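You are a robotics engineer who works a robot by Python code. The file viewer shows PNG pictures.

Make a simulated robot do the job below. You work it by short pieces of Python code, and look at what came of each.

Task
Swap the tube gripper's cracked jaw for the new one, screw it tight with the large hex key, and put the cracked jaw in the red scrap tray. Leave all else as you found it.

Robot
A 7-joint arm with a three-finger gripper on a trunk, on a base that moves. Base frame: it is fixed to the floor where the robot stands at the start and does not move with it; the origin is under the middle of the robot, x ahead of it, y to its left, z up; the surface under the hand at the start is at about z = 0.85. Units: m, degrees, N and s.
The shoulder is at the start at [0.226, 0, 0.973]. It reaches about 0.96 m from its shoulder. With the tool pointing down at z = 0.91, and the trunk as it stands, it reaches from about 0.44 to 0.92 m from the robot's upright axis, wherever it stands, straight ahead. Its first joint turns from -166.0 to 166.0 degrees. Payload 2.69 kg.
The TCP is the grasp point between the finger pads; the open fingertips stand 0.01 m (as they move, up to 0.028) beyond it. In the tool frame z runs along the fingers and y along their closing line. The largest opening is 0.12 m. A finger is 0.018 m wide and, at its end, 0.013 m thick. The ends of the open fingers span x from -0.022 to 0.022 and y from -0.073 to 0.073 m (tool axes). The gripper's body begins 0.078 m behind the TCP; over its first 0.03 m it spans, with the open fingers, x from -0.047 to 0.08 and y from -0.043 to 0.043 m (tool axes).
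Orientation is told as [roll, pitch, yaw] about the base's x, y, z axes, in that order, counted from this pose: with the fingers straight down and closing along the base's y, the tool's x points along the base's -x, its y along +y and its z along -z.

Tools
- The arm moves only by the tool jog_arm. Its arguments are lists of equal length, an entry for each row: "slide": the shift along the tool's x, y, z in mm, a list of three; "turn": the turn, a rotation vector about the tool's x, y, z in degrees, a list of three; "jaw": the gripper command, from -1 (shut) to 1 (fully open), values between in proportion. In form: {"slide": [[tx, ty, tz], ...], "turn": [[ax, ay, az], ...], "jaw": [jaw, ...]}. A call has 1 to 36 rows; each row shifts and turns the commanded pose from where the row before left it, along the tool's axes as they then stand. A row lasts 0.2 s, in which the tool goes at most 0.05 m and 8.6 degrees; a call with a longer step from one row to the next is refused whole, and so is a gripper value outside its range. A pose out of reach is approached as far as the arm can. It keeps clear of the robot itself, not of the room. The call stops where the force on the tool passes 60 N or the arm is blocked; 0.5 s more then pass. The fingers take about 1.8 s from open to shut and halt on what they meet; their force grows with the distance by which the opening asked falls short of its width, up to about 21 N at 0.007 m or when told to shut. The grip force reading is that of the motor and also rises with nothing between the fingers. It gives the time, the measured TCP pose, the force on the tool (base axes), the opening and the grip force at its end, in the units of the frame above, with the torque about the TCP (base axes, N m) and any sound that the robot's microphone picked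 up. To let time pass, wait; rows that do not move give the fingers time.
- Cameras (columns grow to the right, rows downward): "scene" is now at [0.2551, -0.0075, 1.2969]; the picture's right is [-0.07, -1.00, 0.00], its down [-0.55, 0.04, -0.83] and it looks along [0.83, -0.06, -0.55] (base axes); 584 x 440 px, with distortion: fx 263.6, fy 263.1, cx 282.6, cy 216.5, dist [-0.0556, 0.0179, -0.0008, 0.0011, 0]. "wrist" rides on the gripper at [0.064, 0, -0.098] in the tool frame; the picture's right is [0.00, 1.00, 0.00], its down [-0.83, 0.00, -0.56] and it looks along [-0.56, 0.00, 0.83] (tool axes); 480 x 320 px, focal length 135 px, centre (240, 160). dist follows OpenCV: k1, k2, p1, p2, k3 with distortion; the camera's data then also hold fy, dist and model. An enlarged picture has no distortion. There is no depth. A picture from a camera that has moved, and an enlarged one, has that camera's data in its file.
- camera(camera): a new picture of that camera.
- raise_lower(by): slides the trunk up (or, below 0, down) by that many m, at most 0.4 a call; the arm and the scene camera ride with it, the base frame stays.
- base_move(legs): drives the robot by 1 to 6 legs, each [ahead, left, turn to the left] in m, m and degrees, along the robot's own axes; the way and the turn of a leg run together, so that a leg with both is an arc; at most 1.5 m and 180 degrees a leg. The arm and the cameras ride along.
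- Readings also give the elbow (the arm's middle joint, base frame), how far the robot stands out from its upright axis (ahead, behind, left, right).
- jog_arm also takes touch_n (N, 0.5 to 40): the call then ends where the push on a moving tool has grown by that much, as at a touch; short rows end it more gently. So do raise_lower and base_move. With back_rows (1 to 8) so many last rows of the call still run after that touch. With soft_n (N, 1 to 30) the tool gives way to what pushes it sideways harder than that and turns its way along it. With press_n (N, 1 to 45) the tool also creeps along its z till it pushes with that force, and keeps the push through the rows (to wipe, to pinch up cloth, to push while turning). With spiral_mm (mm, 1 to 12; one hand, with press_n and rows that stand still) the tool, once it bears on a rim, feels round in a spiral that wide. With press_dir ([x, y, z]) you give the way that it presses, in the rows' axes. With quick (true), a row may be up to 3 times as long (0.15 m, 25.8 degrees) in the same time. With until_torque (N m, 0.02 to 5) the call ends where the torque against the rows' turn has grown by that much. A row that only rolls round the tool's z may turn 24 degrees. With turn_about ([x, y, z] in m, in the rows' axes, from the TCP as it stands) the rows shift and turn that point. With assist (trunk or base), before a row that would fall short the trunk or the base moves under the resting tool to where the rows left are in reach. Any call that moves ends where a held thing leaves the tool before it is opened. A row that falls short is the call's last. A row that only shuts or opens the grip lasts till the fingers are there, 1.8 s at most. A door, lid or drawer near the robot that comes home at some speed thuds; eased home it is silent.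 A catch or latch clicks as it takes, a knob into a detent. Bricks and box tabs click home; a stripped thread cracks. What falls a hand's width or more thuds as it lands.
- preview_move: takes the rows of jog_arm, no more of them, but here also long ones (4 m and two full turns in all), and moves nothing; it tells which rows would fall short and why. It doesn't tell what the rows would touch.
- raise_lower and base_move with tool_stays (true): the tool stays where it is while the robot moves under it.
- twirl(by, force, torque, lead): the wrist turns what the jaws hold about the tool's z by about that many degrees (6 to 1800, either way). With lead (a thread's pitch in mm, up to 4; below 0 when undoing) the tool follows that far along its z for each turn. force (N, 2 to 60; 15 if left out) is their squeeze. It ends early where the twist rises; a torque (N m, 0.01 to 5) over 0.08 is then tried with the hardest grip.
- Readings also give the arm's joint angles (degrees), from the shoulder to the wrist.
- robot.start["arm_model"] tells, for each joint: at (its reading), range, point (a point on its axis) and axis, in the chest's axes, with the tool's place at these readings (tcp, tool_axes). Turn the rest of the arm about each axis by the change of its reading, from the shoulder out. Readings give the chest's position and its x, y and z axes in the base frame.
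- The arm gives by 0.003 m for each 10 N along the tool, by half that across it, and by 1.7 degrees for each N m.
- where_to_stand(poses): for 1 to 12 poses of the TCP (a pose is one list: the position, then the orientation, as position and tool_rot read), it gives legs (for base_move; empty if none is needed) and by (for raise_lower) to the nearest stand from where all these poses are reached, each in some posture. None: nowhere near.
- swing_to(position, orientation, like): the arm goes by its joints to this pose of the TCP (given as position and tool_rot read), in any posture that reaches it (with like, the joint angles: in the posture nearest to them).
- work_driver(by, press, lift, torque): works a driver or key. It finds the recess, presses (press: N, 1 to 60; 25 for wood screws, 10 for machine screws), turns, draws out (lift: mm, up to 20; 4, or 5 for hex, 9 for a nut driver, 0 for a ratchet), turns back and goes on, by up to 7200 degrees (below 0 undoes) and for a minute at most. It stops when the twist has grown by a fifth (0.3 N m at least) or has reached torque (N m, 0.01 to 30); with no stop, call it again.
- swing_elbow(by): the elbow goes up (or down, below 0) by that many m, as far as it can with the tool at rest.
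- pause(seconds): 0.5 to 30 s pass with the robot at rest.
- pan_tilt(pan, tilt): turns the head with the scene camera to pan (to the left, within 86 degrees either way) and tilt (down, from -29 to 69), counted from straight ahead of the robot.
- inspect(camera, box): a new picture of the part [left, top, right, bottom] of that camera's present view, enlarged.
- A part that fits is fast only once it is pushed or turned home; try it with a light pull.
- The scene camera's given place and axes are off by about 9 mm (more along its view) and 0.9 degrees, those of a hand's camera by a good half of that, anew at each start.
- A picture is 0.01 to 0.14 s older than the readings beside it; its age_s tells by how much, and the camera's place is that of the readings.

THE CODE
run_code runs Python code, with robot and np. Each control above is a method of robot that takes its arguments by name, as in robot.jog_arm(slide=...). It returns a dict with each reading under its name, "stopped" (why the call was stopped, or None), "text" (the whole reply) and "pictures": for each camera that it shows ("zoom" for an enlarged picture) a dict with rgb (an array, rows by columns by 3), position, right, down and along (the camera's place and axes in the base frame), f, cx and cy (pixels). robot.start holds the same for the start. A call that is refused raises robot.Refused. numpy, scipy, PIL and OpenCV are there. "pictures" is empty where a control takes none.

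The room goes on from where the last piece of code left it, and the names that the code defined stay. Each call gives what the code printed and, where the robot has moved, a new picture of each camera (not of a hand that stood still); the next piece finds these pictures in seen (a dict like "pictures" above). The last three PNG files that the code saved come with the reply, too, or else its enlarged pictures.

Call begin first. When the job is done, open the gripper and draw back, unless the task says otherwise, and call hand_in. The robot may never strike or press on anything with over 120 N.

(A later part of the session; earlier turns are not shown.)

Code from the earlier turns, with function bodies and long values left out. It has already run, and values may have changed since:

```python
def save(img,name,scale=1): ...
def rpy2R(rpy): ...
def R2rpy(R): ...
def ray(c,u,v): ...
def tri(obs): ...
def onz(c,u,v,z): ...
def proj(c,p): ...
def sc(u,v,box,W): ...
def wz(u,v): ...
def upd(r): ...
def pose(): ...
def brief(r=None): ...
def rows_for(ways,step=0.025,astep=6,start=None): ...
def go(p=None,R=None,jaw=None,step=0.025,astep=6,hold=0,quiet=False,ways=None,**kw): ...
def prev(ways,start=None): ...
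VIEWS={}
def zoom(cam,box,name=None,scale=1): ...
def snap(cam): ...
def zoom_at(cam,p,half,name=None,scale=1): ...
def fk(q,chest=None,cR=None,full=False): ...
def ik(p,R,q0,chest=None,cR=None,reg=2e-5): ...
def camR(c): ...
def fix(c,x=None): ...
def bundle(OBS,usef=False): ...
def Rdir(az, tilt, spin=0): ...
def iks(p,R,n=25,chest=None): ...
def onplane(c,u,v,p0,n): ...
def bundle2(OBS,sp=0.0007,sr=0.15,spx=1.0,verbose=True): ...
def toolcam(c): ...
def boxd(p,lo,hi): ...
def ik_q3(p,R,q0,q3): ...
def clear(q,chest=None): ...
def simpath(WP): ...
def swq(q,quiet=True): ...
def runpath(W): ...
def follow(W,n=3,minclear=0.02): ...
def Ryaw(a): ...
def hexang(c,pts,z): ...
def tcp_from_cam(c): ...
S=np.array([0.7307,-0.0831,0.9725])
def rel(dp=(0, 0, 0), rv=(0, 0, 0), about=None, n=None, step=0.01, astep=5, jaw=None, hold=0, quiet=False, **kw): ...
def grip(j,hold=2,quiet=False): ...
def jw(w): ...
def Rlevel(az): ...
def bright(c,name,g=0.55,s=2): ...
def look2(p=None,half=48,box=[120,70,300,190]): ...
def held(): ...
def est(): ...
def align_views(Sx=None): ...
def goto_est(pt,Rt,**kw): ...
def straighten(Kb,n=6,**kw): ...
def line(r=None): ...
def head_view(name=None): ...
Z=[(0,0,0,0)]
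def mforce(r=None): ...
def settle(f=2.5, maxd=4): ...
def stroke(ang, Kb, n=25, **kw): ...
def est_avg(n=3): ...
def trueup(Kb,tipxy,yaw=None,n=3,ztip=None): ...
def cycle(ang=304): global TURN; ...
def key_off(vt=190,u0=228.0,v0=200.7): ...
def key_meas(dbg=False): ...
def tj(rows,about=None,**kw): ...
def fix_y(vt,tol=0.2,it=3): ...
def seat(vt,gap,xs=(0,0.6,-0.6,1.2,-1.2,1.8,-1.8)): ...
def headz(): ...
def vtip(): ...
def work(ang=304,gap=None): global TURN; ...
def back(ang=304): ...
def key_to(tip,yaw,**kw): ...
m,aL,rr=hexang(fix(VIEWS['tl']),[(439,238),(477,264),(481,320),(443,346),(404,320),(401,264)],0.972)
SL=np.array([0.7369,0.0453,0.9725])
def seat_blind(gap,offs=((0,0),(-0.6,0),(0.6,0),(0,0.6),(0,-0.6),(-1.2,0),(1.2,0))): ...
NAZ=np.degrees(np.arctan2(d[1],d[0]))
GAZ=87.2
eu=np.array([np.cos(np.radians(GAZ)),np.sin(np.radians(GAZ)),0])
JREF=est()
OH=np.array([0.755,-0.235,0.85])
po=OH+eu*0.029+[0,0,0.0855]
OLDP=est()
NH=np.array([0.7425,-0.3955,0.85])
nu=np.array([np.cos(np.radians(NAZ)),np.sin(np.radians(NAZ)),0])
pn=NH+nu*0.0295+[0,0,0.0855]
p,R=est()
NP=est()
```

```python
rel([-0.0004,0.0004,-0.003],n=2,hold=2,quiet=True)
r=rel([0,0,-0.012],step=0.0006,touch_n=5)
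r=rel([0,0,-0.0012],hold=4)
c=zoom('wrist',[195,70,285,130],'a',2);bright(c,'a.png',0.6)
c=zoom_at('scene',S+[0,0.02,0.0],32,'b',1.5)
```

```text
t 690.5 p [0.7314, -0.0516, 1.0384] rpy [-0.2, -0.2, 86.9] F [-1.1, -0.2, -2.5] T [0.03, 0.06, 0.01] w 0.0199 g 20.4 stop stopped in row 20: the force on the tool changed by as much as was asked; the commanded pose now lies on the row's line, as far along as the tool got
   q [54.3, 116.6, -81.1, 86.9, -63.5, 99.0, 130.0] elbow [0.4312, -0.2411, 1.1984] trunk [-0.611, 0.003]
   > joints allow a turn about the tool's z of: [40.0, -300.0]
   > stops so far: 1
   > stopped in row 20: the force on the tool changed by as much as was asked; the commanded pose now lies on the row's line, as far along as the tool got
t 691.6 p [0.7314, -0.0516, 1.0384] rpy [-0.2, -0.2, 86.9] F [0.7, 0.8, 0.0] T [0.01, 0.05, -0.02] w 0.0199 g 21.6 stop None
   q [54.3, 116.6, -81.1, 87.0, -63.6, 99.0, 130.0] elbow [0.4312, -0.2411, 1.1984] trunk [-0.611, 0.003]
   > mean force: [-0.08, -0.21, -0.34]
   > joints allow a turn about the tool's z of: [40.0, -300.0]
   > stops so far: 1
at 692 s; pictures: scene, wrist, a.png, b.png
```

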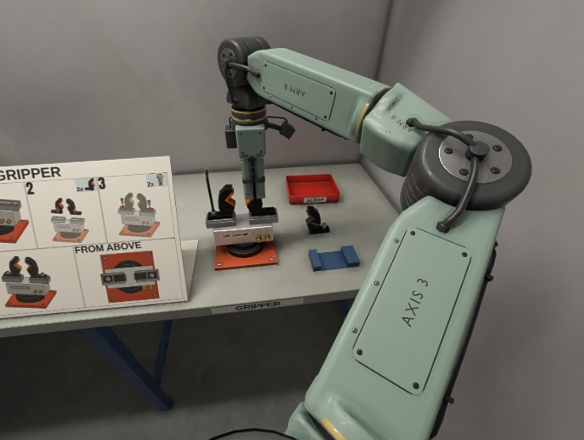

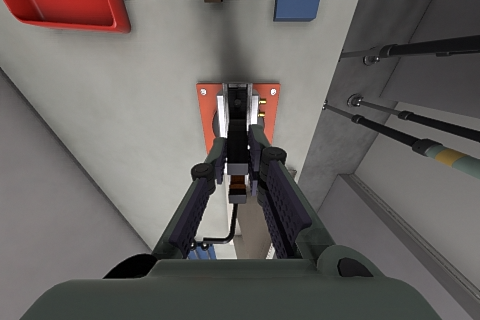

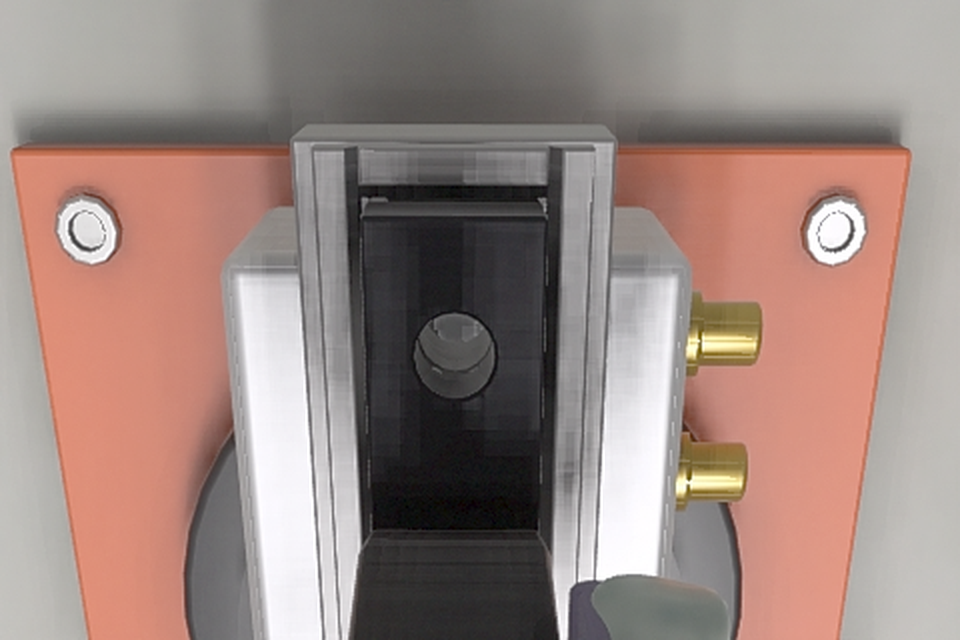

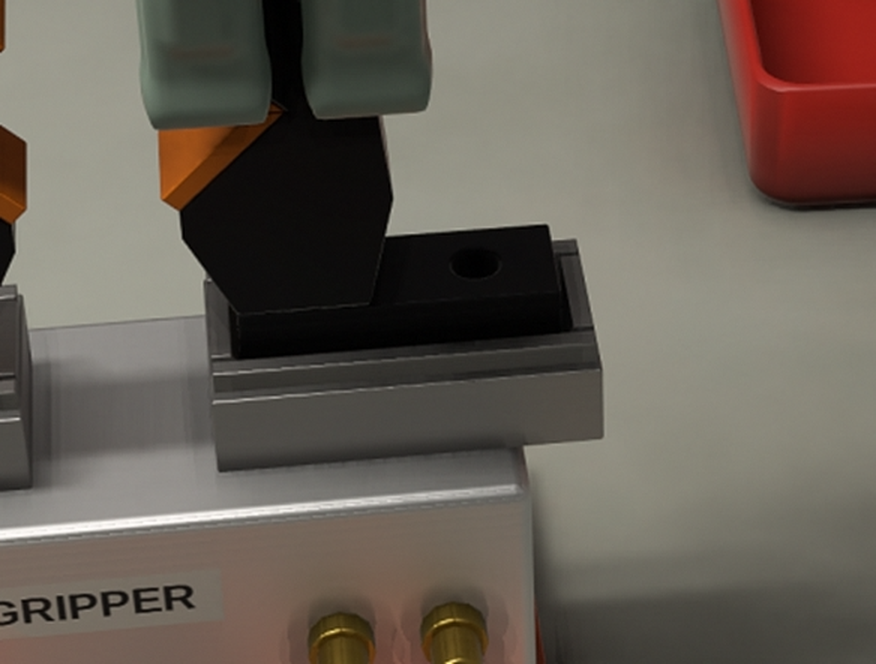

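```python
r=rel([0,0,-0.0015],n=2,hold=4,quiet=True);line()
r=rel([0,0,0.0013],n=2,hold=3,quiet=True);line()
grip(jw(0.034),3,quiet=True)
rel([0,0,0.04],step=0.008,quiet=True)
go([0.7335,-0.0185,1.077],Ryaw(GAZ),hold=3,step=0.008,quiet=True)
c=zoom_at('wrist',S+[0,0,-0.01],24,'a',2);bright(c,'a.png',0.6)
im=key_meas()[0]['rgb'];save((im/255.)**0.7*255,'b.png')
```

```text
yaw 86.9 z 1.0384 Tz 0.0 T [-0.01, 0.02] [0.37, -0.16, 2.64] w 0.0199 g 20.6  []
yaw 87.0 z 1.0384 Tz -0.01 T [-0.11, 0.05] [0.15, -1.54, 0.5] w 0.0199 g 20.8  []
at 699 s; pictures: scene, wrist, a.png, b.png
```

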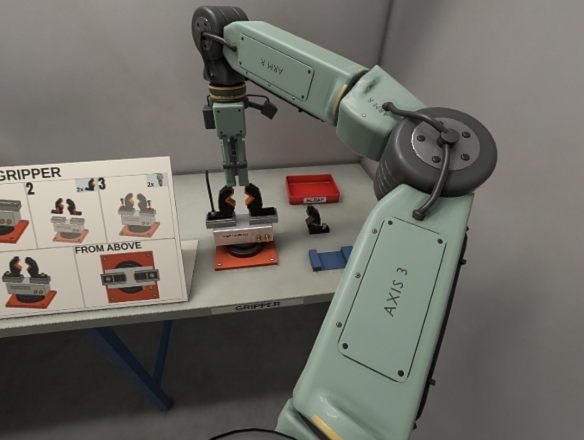

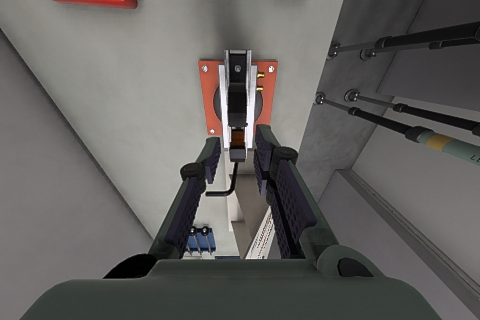

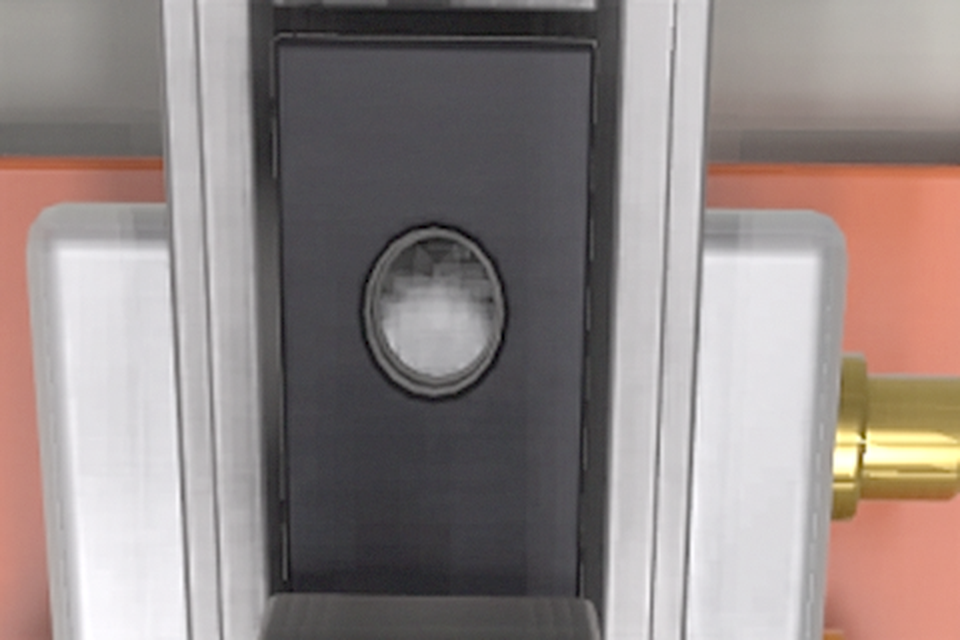

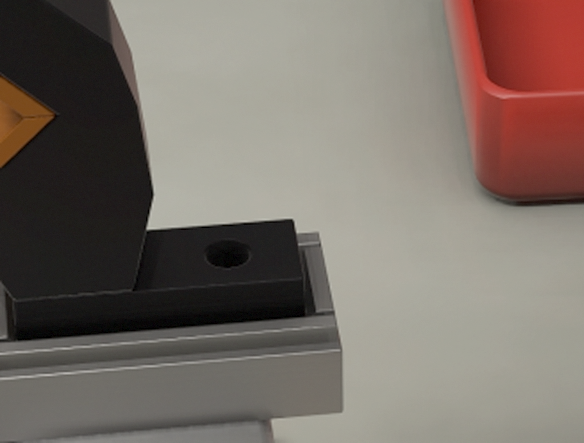

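```python
OH=OLDP[0]+OLDP[1]@(JREF[1].T@(S-JREF[0]));print(OH)
SC=np.array([OH[0],OH[1],0.878]); Rs=Ryaw(GAZ+28); Ks=np.array([-0.0065,0,0.0147])
go(ways=[([0.735,-0.06,1.10],Ryaw(GAZ)),([0.75,-0.22,1.05],Rs),(SC-Rs@Ks+[0,0,0.08],Rs)],jaw=jw(0.021),quiet=True,step=0.02)
go(SC-Rs@Ks+[0,0,0.03],Rs,hold=3,step=0.008,touch_n=4)
c=zoom('wrist',[192,112,288,176],'sw',2);bright(c,'sw.png',0.7)
c=zoom_at('scene',SC+[0,0,0.02],32,'b',1.5)
```

```text
[ 0.7533 -0.2375  0.8719]
t 705.2 p [0.7581, -0.2441, 0.9235] rpy [-0.5, -0.1, 115.1] F [0.3, -0.2, 0.3] T [0.02, -0.05, 0.0] w 0.0208 g 0.0 stop None
   q [63.5, 99.5, -83.1, 77.2, -82.0, 98.2, 79.7] elbow [0.4038, -0.2999, 1.0967] trunk [-0.61, 0.003]
   > mean force: [0.1, -0.06, 0.13]
   > joints allow a turn about the tool's z of: [90.0, -250.0]
   > stops so far: 1
at 705 s; pictures: scene, wrist, sw.png, b.png
```

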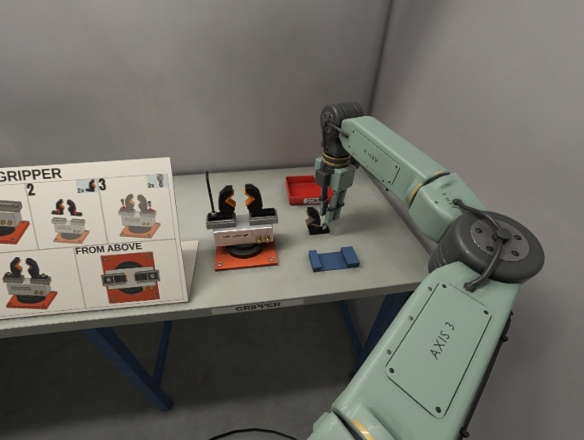

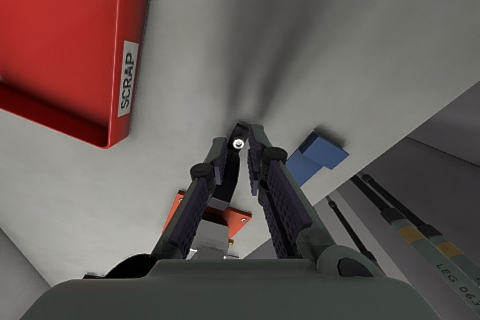

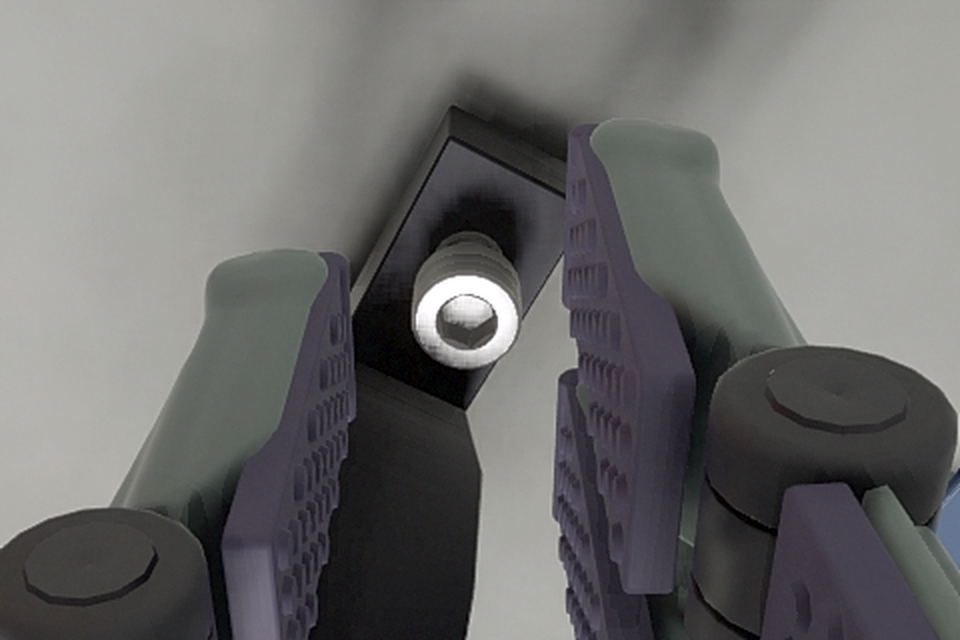

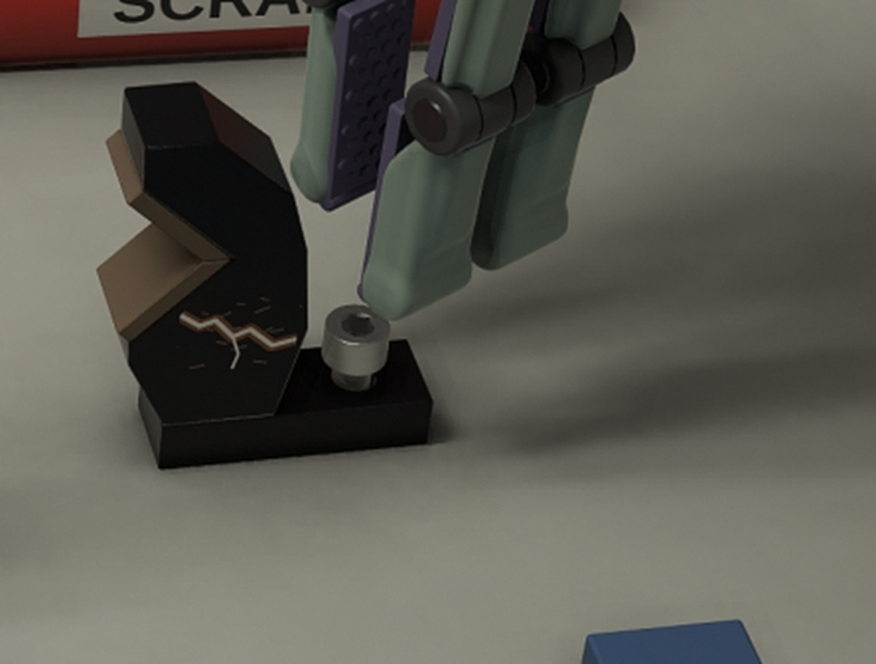

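```python
def head_tool(name,uv,wpx,d=0.013):
    c=toolcam(VIEWS[name]); o,dd=ray(c,uv[0]/2,uv[1]/2); depth=d*c['f']*2/wpx
    return o+dd*depth/(dd@c['along'])
p,R=est(); print(head_tool('sw',(466,321),108)*1000)
c=toolcam(VIEWS['sw']); h=onplane(c,233,160.5,R.T@np.array([0,0,0.878-p[2]]),R.T@np.array([0,0,1.]));print(h*1000,p+R@h)
d=R@np.array([h[0]+0.0065,h[1],0]); 
rel(d+[0,0,-0.02],[0.3,0,0],step=0.004,touch_n=3,hold=3)
c=zoom('wrist',[192,112,288,176],'sw',2);bright(c,'sw.png',0.7)
c=zoom_at('scene',SC+[0,0,0.02],32,'b',1.5)
```

```text
[-10.1873   1.3572  49.4017]
[-8.396   1.3587 45.9759] [ 0.7541 -0.2371  0.878 ]
t 707.2 p [0.7551, -0.2425, 0.9036] rpy [-0.5, -0.1, 115.1] F [0.8, -0.3, -0.3] T [-0.01, 0.0, 0.03] w 0.0208 g 0.0 stop None
   q [64.2, 98.1, -84.2, 78.9, -83.0, 96.7, 80.4] elbow [0.3967, -0.3057, 1.0907] trunk [-0.61, 0.003]
   > mean force: [0.13, -0.24, -0.23]
   > joints allow a turn about the tool's z of: [90.0, -250.0]
   > stops so far: 1
at 707 s; pictures: scene, wrist, sw.png, b.png
```

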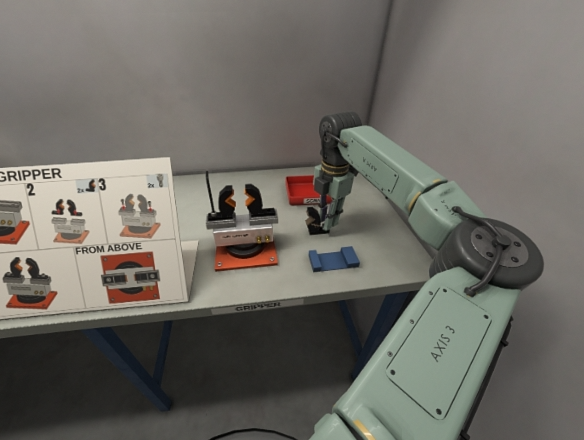

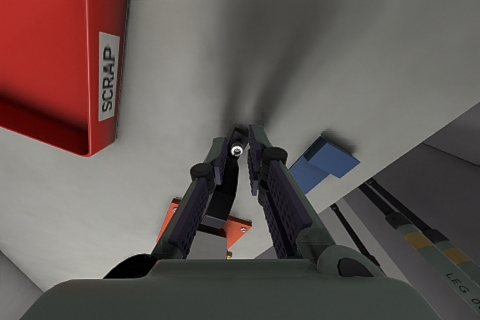

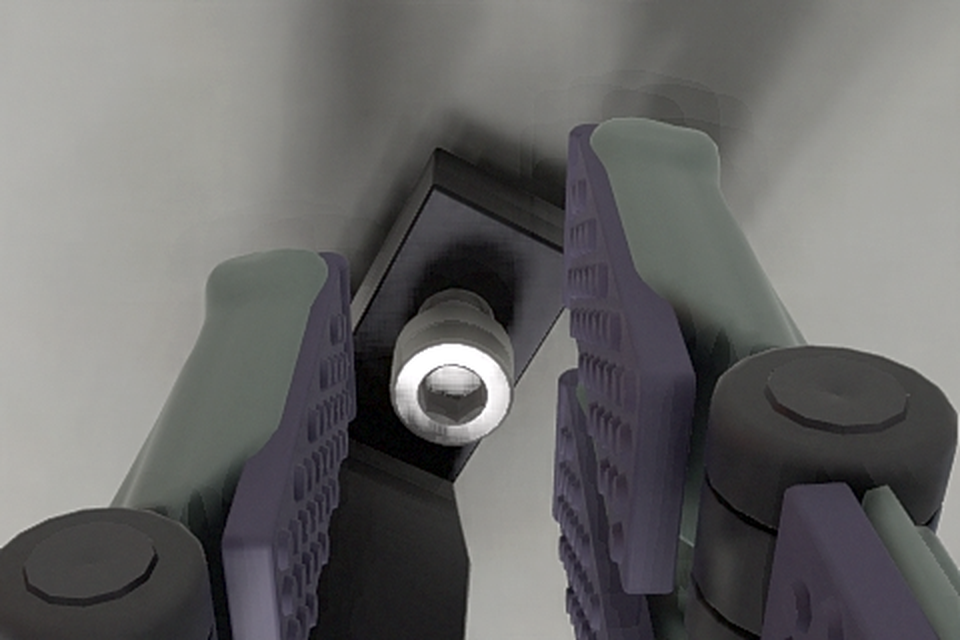

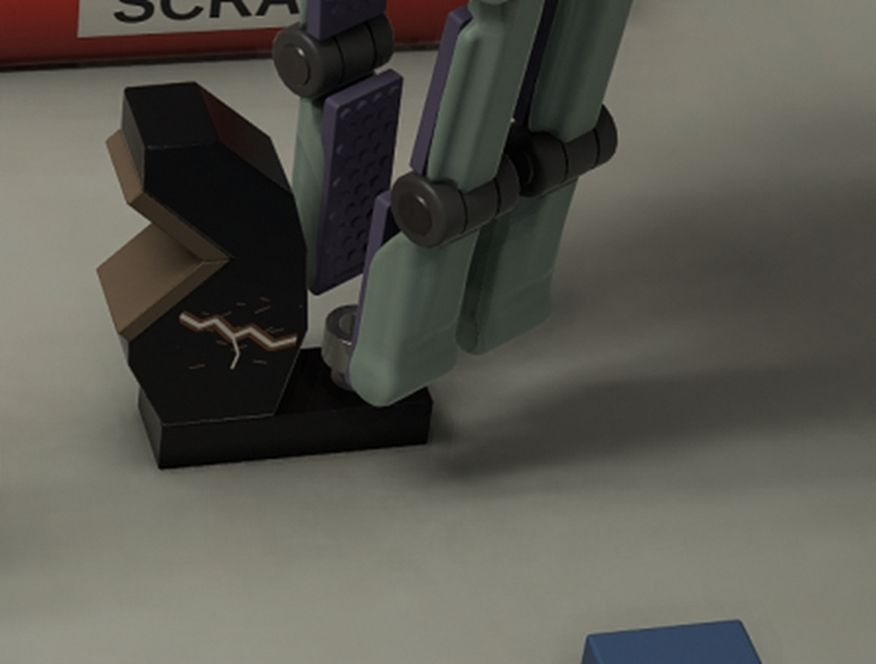

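```python
print(head_tool('sw',(453,394),123)*1000)
r=rel([0,0,-0.016],step=0.0008,touch_n=2.5)
r=rel([0,0,0.0005],hold=3,quiet=True);line()
c=zoom('wrist',[192,112,288,176],'sw',2);bright(c,'sw.png',0.7)
c=toolcam(c);print([(zz,proj(c,[-0.0065,0,zz/1000])*2) for zz in (12,13,14,15)])
```

```text
[-7.3423  0.0221 27.4088]
t 711.9 p [0.7559, -0.2424, 0.8909] rpy [-0.5, -0.1, 115.1] F [0.0, 0.4, 0.4] T [0.04, -0.01, 0.02] w 0.0208 g 0.1 stop stopped in row 20: the force on the tool changed by as much as was asked; the commanded pose now lies on the row's line, as far along as the tool got
   q [64.4, 97.1, -85.1, 79.6, -83.8, 95.6, 80.6] elbow [0.4035, -0.3085, 1.0836] trunk [-0.613, 0.0]
   > joints allow a turn about the tool's z of: [90.0, -250.0]
   > stops so far: 1
   > stopped in row 20: the force on the tool changed by as much as was asked; the commanded pose now lies on the row's line, as far along as the tool got
yaw 115.1 z 0.8909 Tz -0.02 T [-0.01, -0.04] [-0.17, -0.15, 0.24] w 0.0208 g 0.1  []
[(12, array([451.1179, 468.5882])), (13, array([451.2352, 462.8165])), (14, array([451.351 , 457.1177])), (15, array([451.4654, 451.4903]))]
at 713 s; pictures: scene, wrist, sw.png
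```

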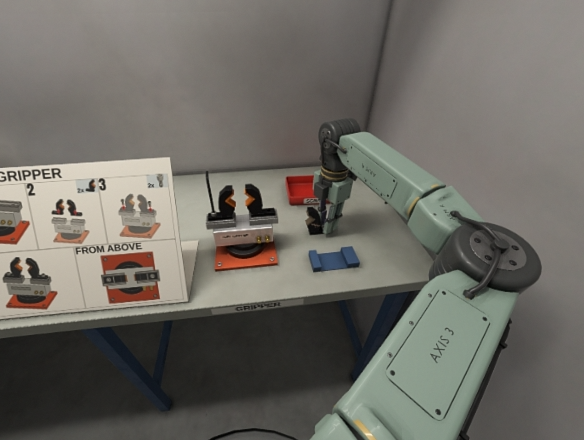

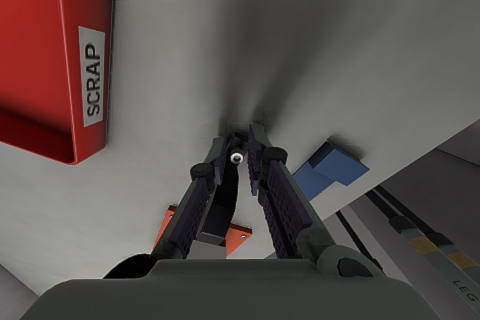

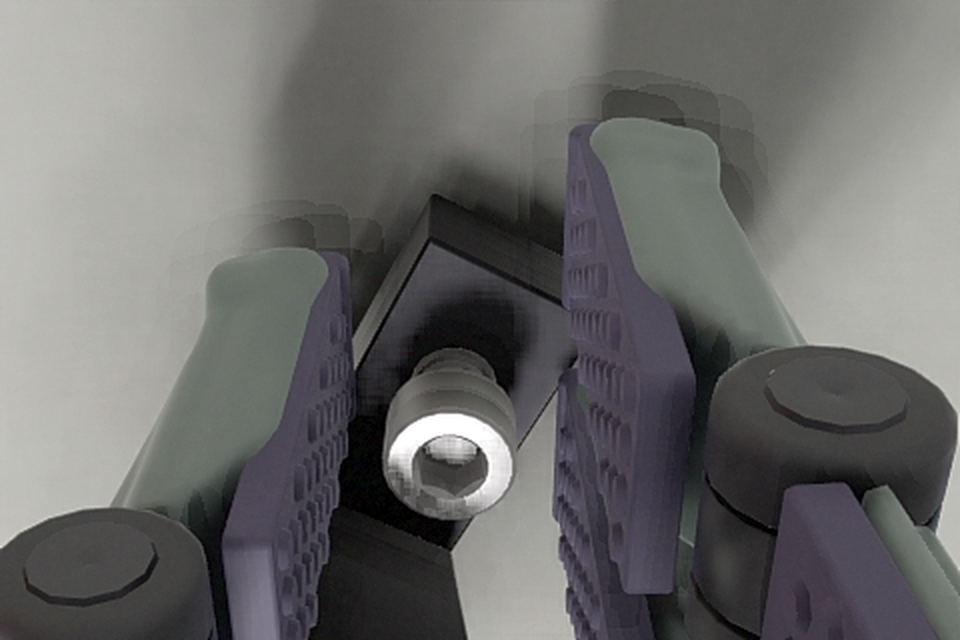

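```python
grip(jw(0.010),4)
SP=est()
c=zoom('wrist',[192,112,288,176],'sw',2);bright(c,'sw.png',0.7)
r=rel([0,0,0.024],step=0.002,touch_n=3,hold=3)
c=zoom('wrist',[192,112,288,176],'sw2',2);bright(c,'sw2.png',0.7)
c=zoom_at('scene',SC+[0,0,0.02],32,'b',1.5)
```

```text
t 714.0 p [0.756, -0.2424, 0.8909] rpy [-0.5, -0.1, 115.1] F [-0.1, -0.8, -0.5] T [0.02, 0.03, 0.02] w 0.0128 g 7.5 stop None
   q [64.4, 97.1, -85.1, 79.6, -83.8, 95.6, 80.6] elbow [0.4035, -0.3085, 1.0836] trunk [-0.613, 0.0]
   > mean force: [0.1, 0.47, -0.02]
   > joints allow a turn about the tool's z of: [90.0, -250.0]
   > stops so far: 1
t 717.2 p [0.756, -0.2441, 0.9151] rpy [-0.5, -0.1, 115.1] F [-0.2, -0.3, -0.1] T [-0.02, 0.0, 0.02] w 0.0128 g 6.7 stop None
   q [64.0, 99.0, -83.8, 78.4, -82.3, 97.4, 80.2] elbow [0.4029, -0.3046, 1.0958] trunk [-0.613, 0.0]
   > mean force: [-0.13, 0.13, -0.04]
   > joints allow a turn about the tool's z of: [90.0, -250.0]
   > stops so far: 1
at 717 s; pictures: scene, wrist, sw.png, sw2.png, b.png
```

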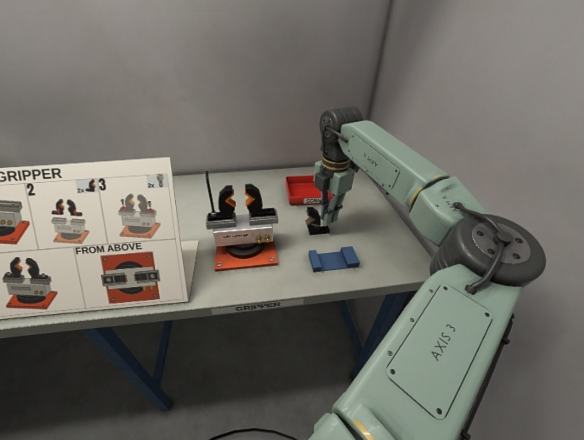

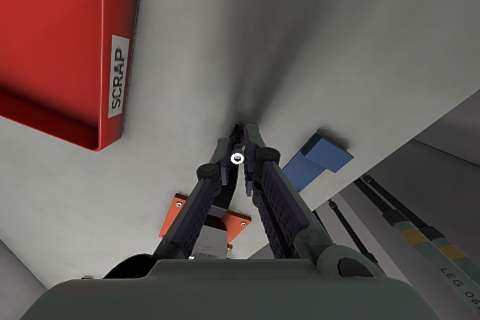

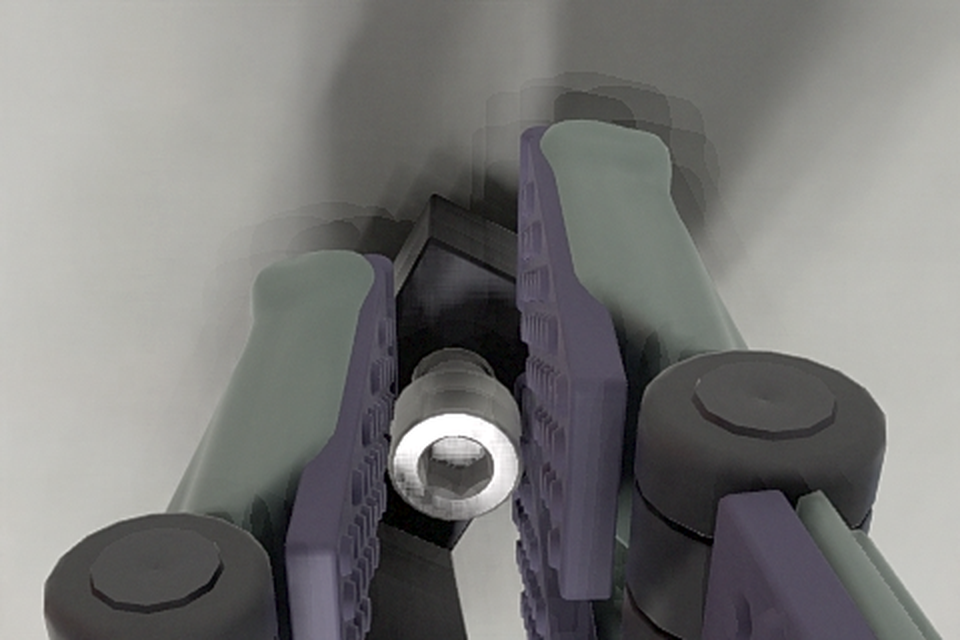

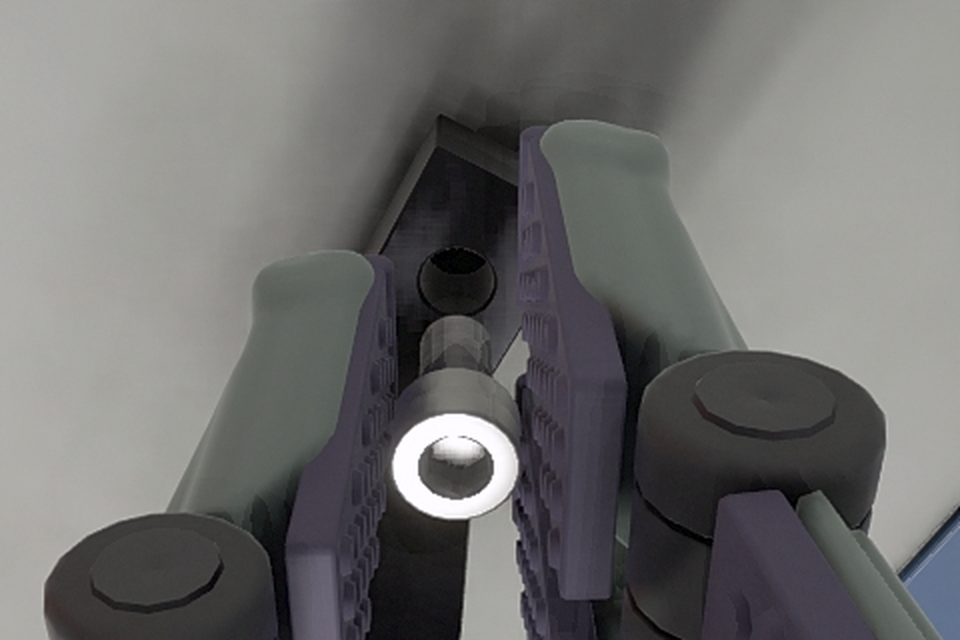

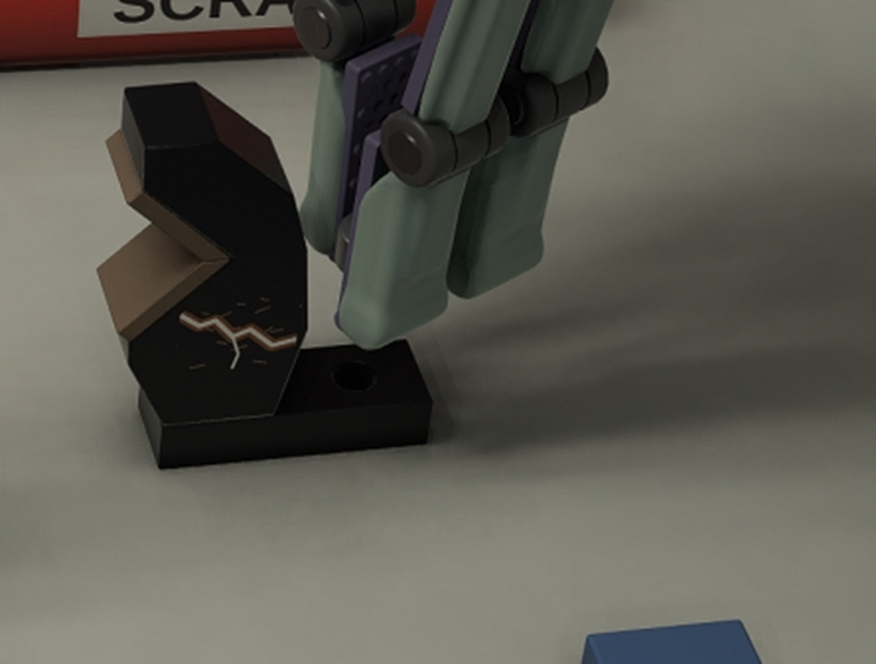

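```python
p,R=est(); relp=p-np.array([0.7538,-0.2368,0.864]); print(relp); Rs=R
Ksc=np.array([-0.0065,0,0.0427])
tgt=np.r_[S[:2],0.9645+0.0095]-R@Ksc;print(tgt)
go(ways=[(p+[0,-0.004,0.05],Rs),([0.745,-0.22,1.03],Rs),(tgt+[0,-0.02,0.01],Rs)],step=0.007,quiet=True)
goto_est(tgt,Rs,step=0.003,touch_n=3,hold=3)
print(est()[0])
c=zoom('wrist',[192,112,288,176],'sw3',2);bright(c,'sw3.png',0.7)
c=zoom_at('scene',S+[0,0,0.01],32,'b',1.5)
```

```text
[ 0.0022 -0.0071  0.0509]
[ 0.7331 -0.0892  1.0167]
t 727.0 p [0.7324, -0.0883, 1.0153] rpy [-0.5, -0.1, 115.1] F [-0.5, -0.7, 0.4] T [0.02, 0.01, 0.02] w 0.0128 g 7.0 stop None
   q [56.7, 108.8, -76.2, 87.9, -71.2, 103.3, 100.6] elbow [0.4279, -0.2639, 1.1541] trunk [-0.606, 0.007]
   > mean force: [0.32, -0.29, -0.16]
   > joints allow a turn about the tool's z of: [70.0, -270.0]
   > stops so far: 1
[ 0.7325 -0.0884  1.0159]
at 727 s; pictures: scene, wrist, sw3.png, b.png
```

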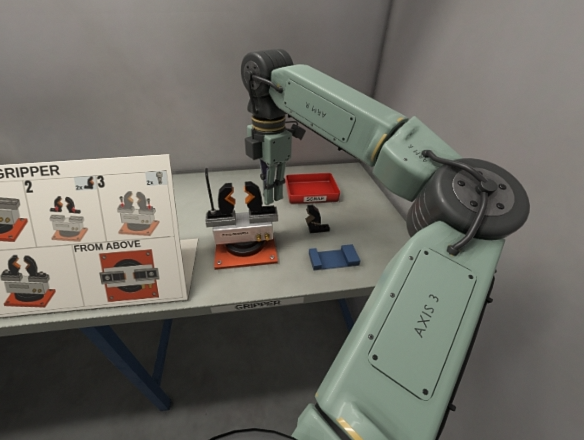

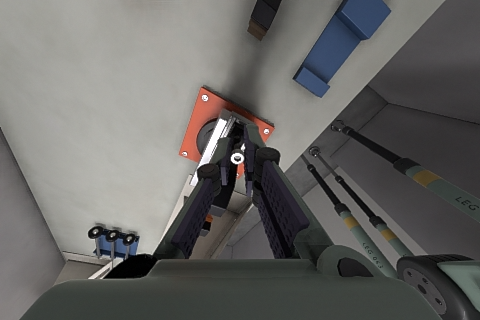

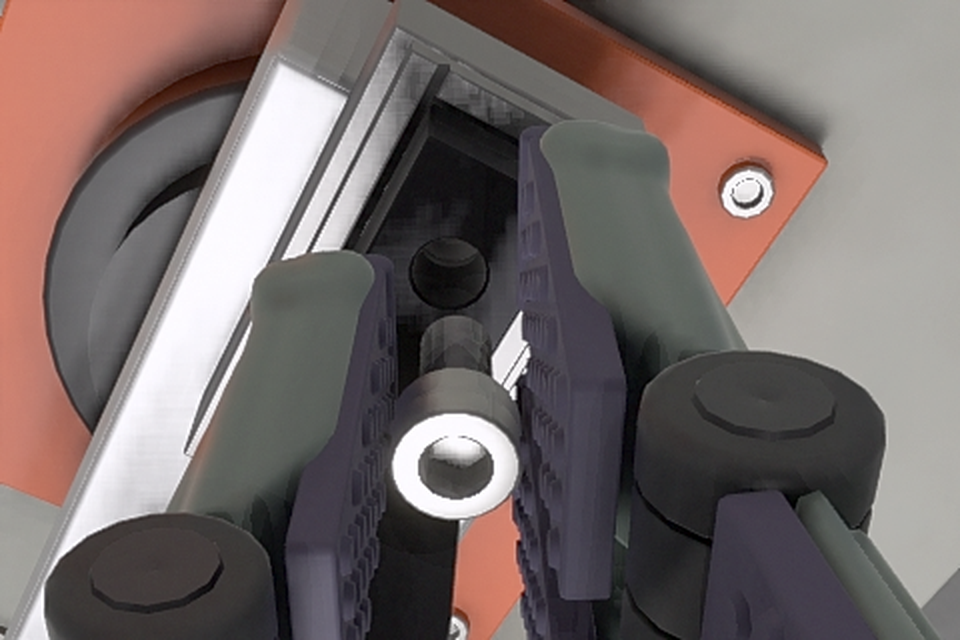

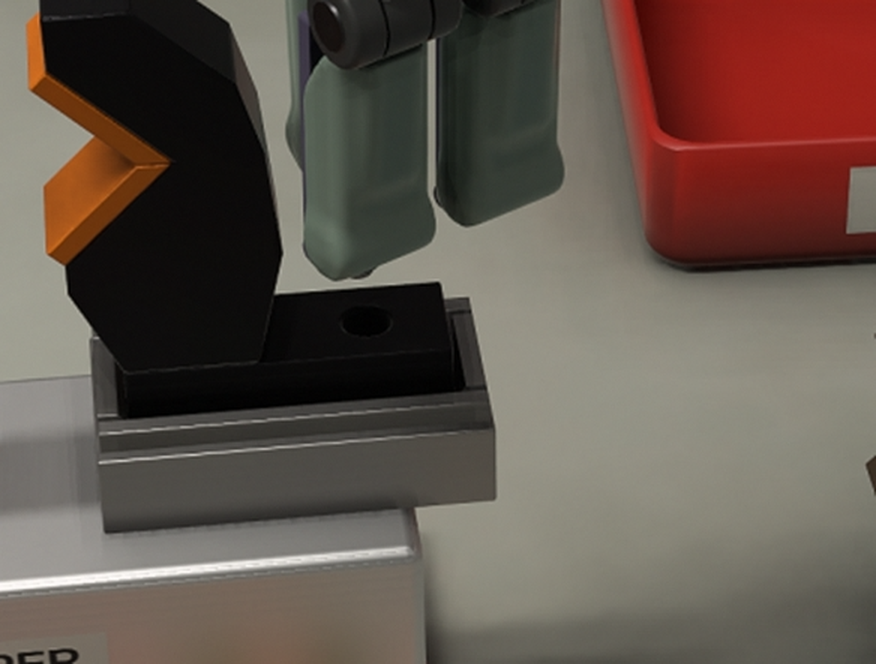

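```python
tj([(0.8,-0.7,0,0)]+[(0,0,2,0)]*3+Z*3)
c=zoom('wrist',[210,130,270,170],'sw3',2);bright(c,'sw3.png',0.6)
r=tj([(0,0,0.6,0)]*34,touch_n=2.5);brief();print(est()[0])
c=zoom('wrist',[192,112,288,176],'sw4',2);bright(c,'sw4.png',0.7)
```

```text
t 736.0 p [0.7335, -0.089, 0.9897] rpy [-0.4, -0.1, 115.1] F [0.5, -0.2, 1.2] T [-0.04, 0.05, -0.01] w 0.0128 g 7.8 stop stopped in row 34: the force on the tool changed by as much as was asked; the commanded pose now lies on the row's line, as far along as the tool got
   q [57.2, 107.1, -77.9, 89.8, -72.6, 101.3, 101.0] elbow [0.4269, -0.2702, 1.142] trunk [-0.607, 0.006]
   > joints allow a turn about the tool's z of: [70.0, -270.0]
   > stops so far: 1
   > stopped in row 34: the force on the tool changed by as much as was asked; the commanded pose now lies on the row's line, as far along as the tool got
[ 0.7341 -0.0893  0.9903]
at 736 s; pictures: scene, wrist, sw3.png, sw4.png
```

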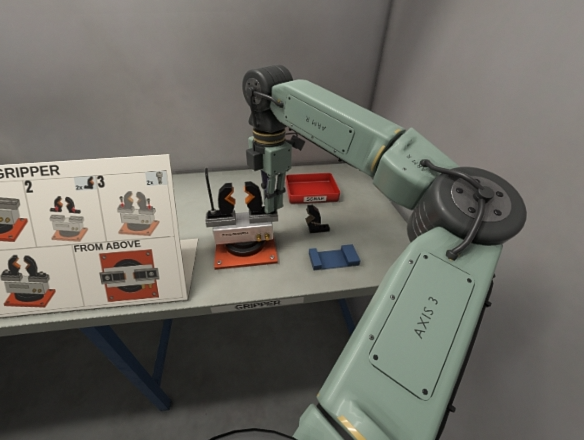

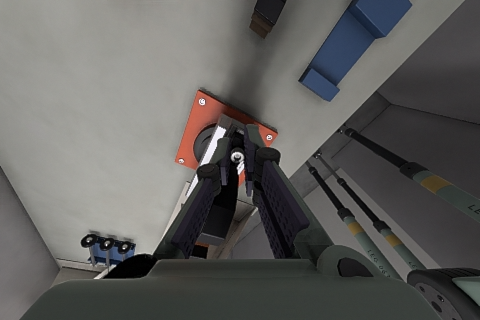

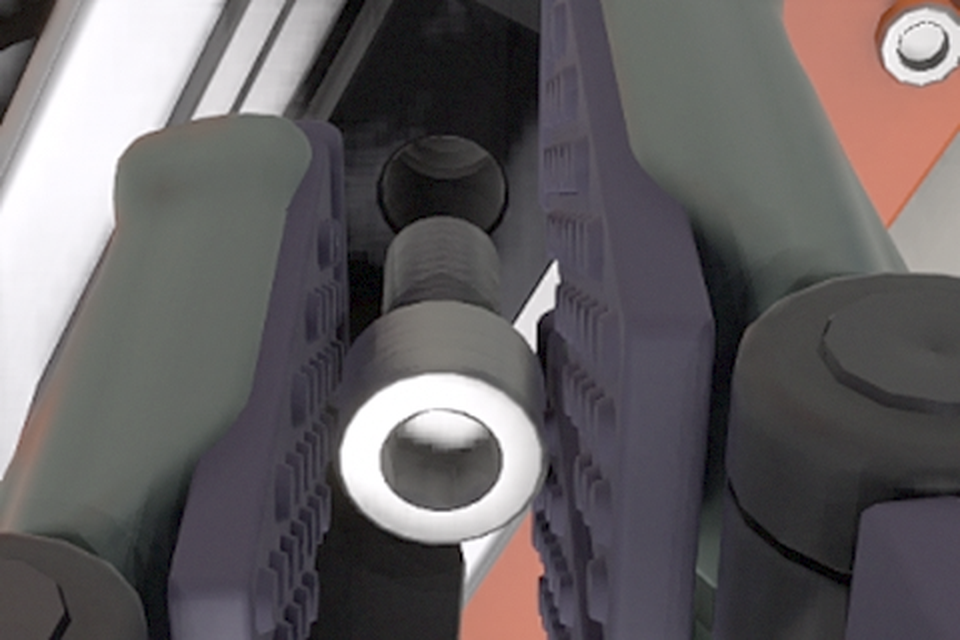

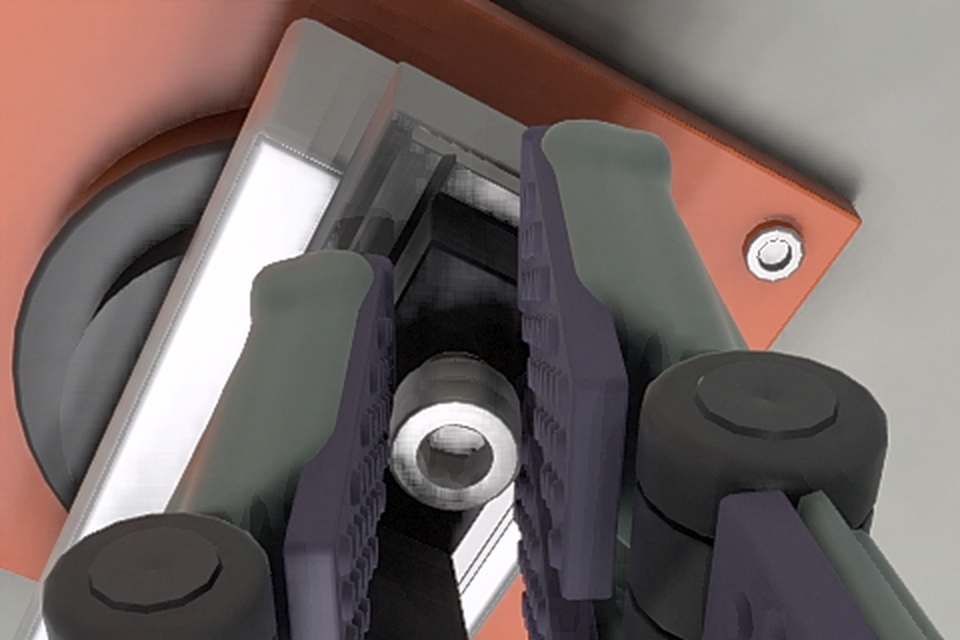

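```python
grip(jw(0.020),4,quiet=True);line()
rel([0,-0.001,0.03],step=0.003,quiet=True)
rel([0,-0.01,0.06],step=0.015,quiet=True)
im=key_meas()[0]['rgb'];save((im/255.)**0.7*255,'b.png')
go([0.7335,-0.0185,1.08],Ryaw(GAZ),hold=3,step=0.012,quiet=True)
c=zoom_at('wrist',S+[0,0,0.005],24,'ts',2)
```

```text
yaw 115.1 z 0.9909 Tz 0.0 T [0.01, -0.04] [0.64, 0.22, 1.23] w 0.02 g 0.0  []
at 743 s; pictures: scene, wrist, b.png, ts.png
```

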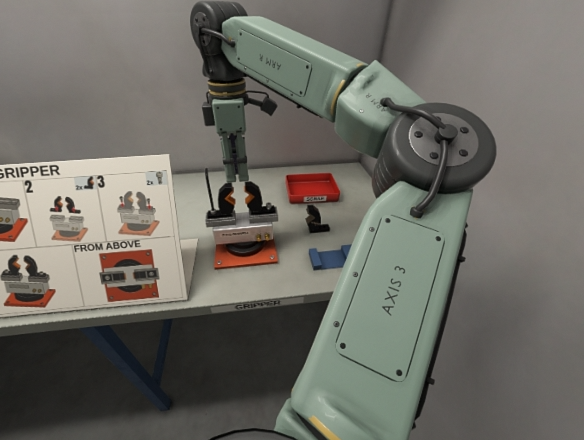

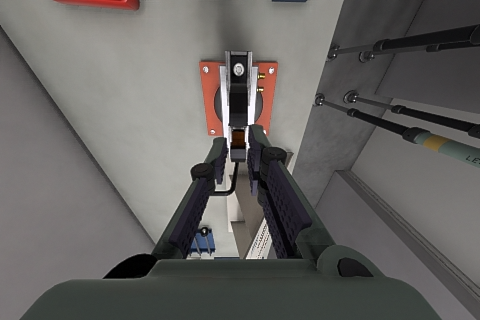

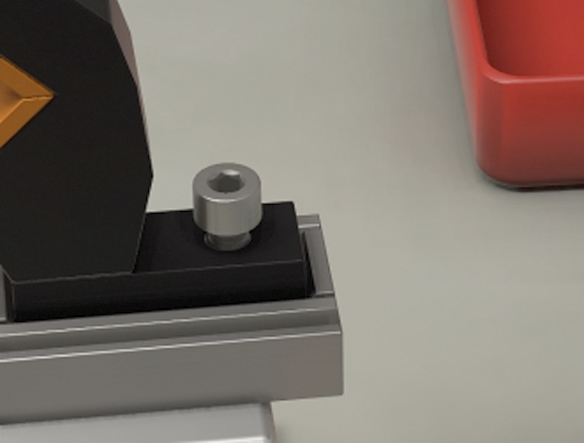

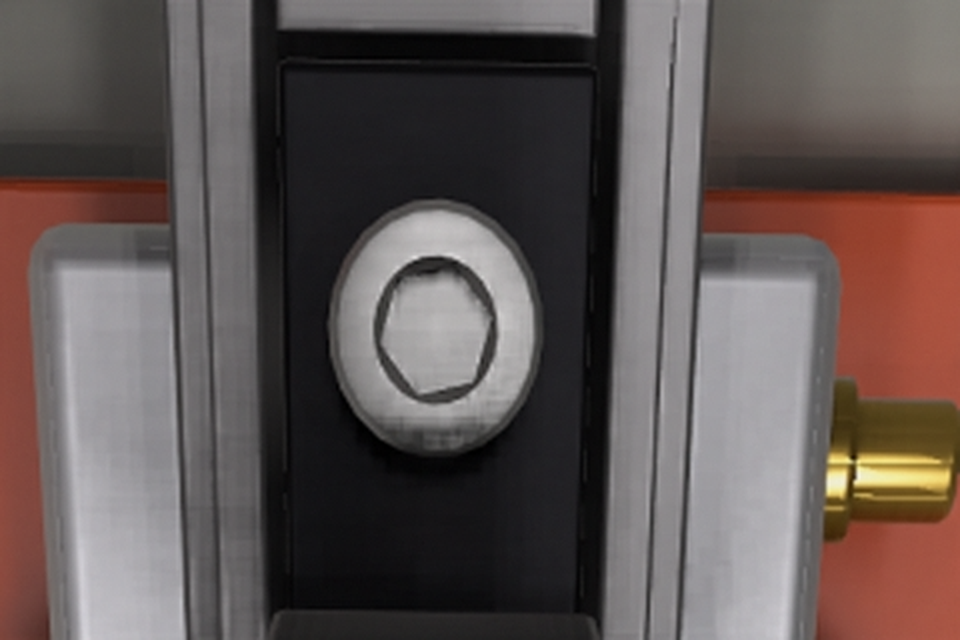

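```python
m,aS,rr=hexang(fix(VIEWS['ts']),[(379,343),(398,276),(455,262),(495,315),(474,384),(418,398)],0.978);print(m,aS,rr)
TIPL=np.array([SL[0],SL[1],0.9668]); Kb=np.array([0.0065,0,0.101]); Rg=Rdir(aL,-3.2,180)
pg=TIPL-Rg@Kb; print(pg)
ways=[([0.734,-0.03,1.108],Ryaw(GAZ)),([0.734,-0.03,1.108],Ryaw(180)),([0.734,-0.03,1.108],Ryaw(270)),([0.734,-0.02,1.108],Ryaw(355)),(pg+[0,0,0.038],Rg)]
r=prev(ways)
if 'every row' in r['text']:
    go(ways=ways,jaw=jw(0.028),step=0.012,astep=8,hold=3)
    c=zoom('wrist',[192,104,288,168],'a',2)
    c=fix(c);print([proj(c,v)*2 for v in (SL,TIPL+Rg@np.array([0,0,-0.0932]),TIPL+Rg@np.array([-0.0335,0,-0.0932]))])
```

```text
[ 0.7308 -0.0823  0.978 ] 9.07007397492291 [3.5733 3.5615 3.5869 3.6387 3.5808 3.6613]
[0.749  0.0457 1.0673]
every row is in reach
t 753.1 p [0.748, 0.0446, 1.1048] rpy [0.2, 3.0, 1.4] F [0.0, 0.3, -0.2] T [-0.01, -0.05, -0.01] w 0.0286 g 0.0 stop None
   q [34.4, 113.6, -71.8, 70.6, -69.5, 115.8, -136.6] elbow [0.5025, -0.155, 1.1821] trunk [-0.607, 0.006]
   > mean force: [-0.04, 0.1, 0.08]
   > joints allow a turn about the tool's z of: [310.0, -30.0]
   > stops so far: 1
[array([461.1179,  89.7954]), array([461.1474, 309.7031]), array([462.6489, 556.0108])]
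at 753 s; pictures: scene, wrist, a.png
```

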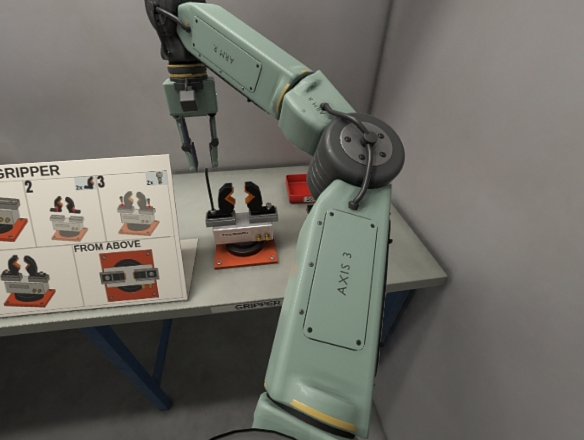

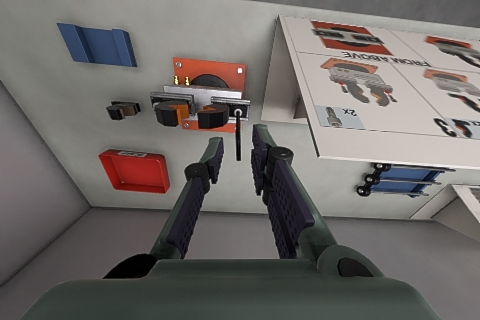

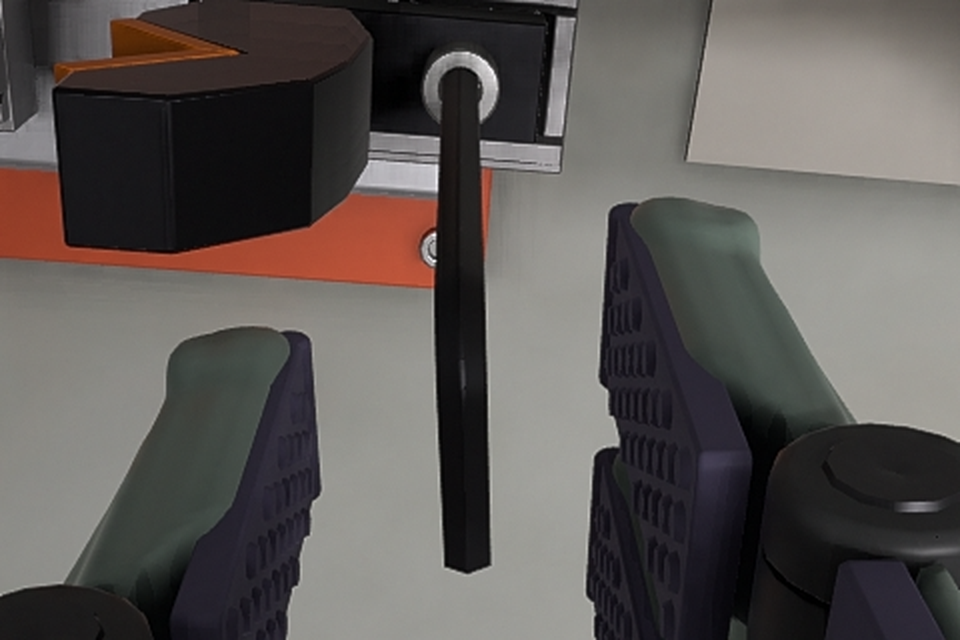

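```python
p,R=est(); d=pg-p; print(d)
rel([0.0005,0.0007,d[2]],step=0.003,jaw=jw(0.02),touch_n=3,hold=3,quiet=True);line()
grip(jw(0.011),2,quiet=True)
c=zoom('wrist',[192,104,288,168],'a',2)
c=toolcam(c);print([proj(c,Kb+v)*2 for v in ([0,0,-0.0055],[0,0,-0.0932],[-0.0335,0,-0.0932])])
```

```text
[ 0.0011  0.0011 -0.0377]
yaw 1.4 z 1.0673 Tz -0.03 T [0.01, 0.02] [-0.2, -0.24, 0.05] w 0.0207 g 0.2  []
[array([457.5288, 143.9491]), array([450.1538, 452.3491]), array([451.2269, 738.6293])]
at 757 s; pictures: scene, wrist, a.png
```

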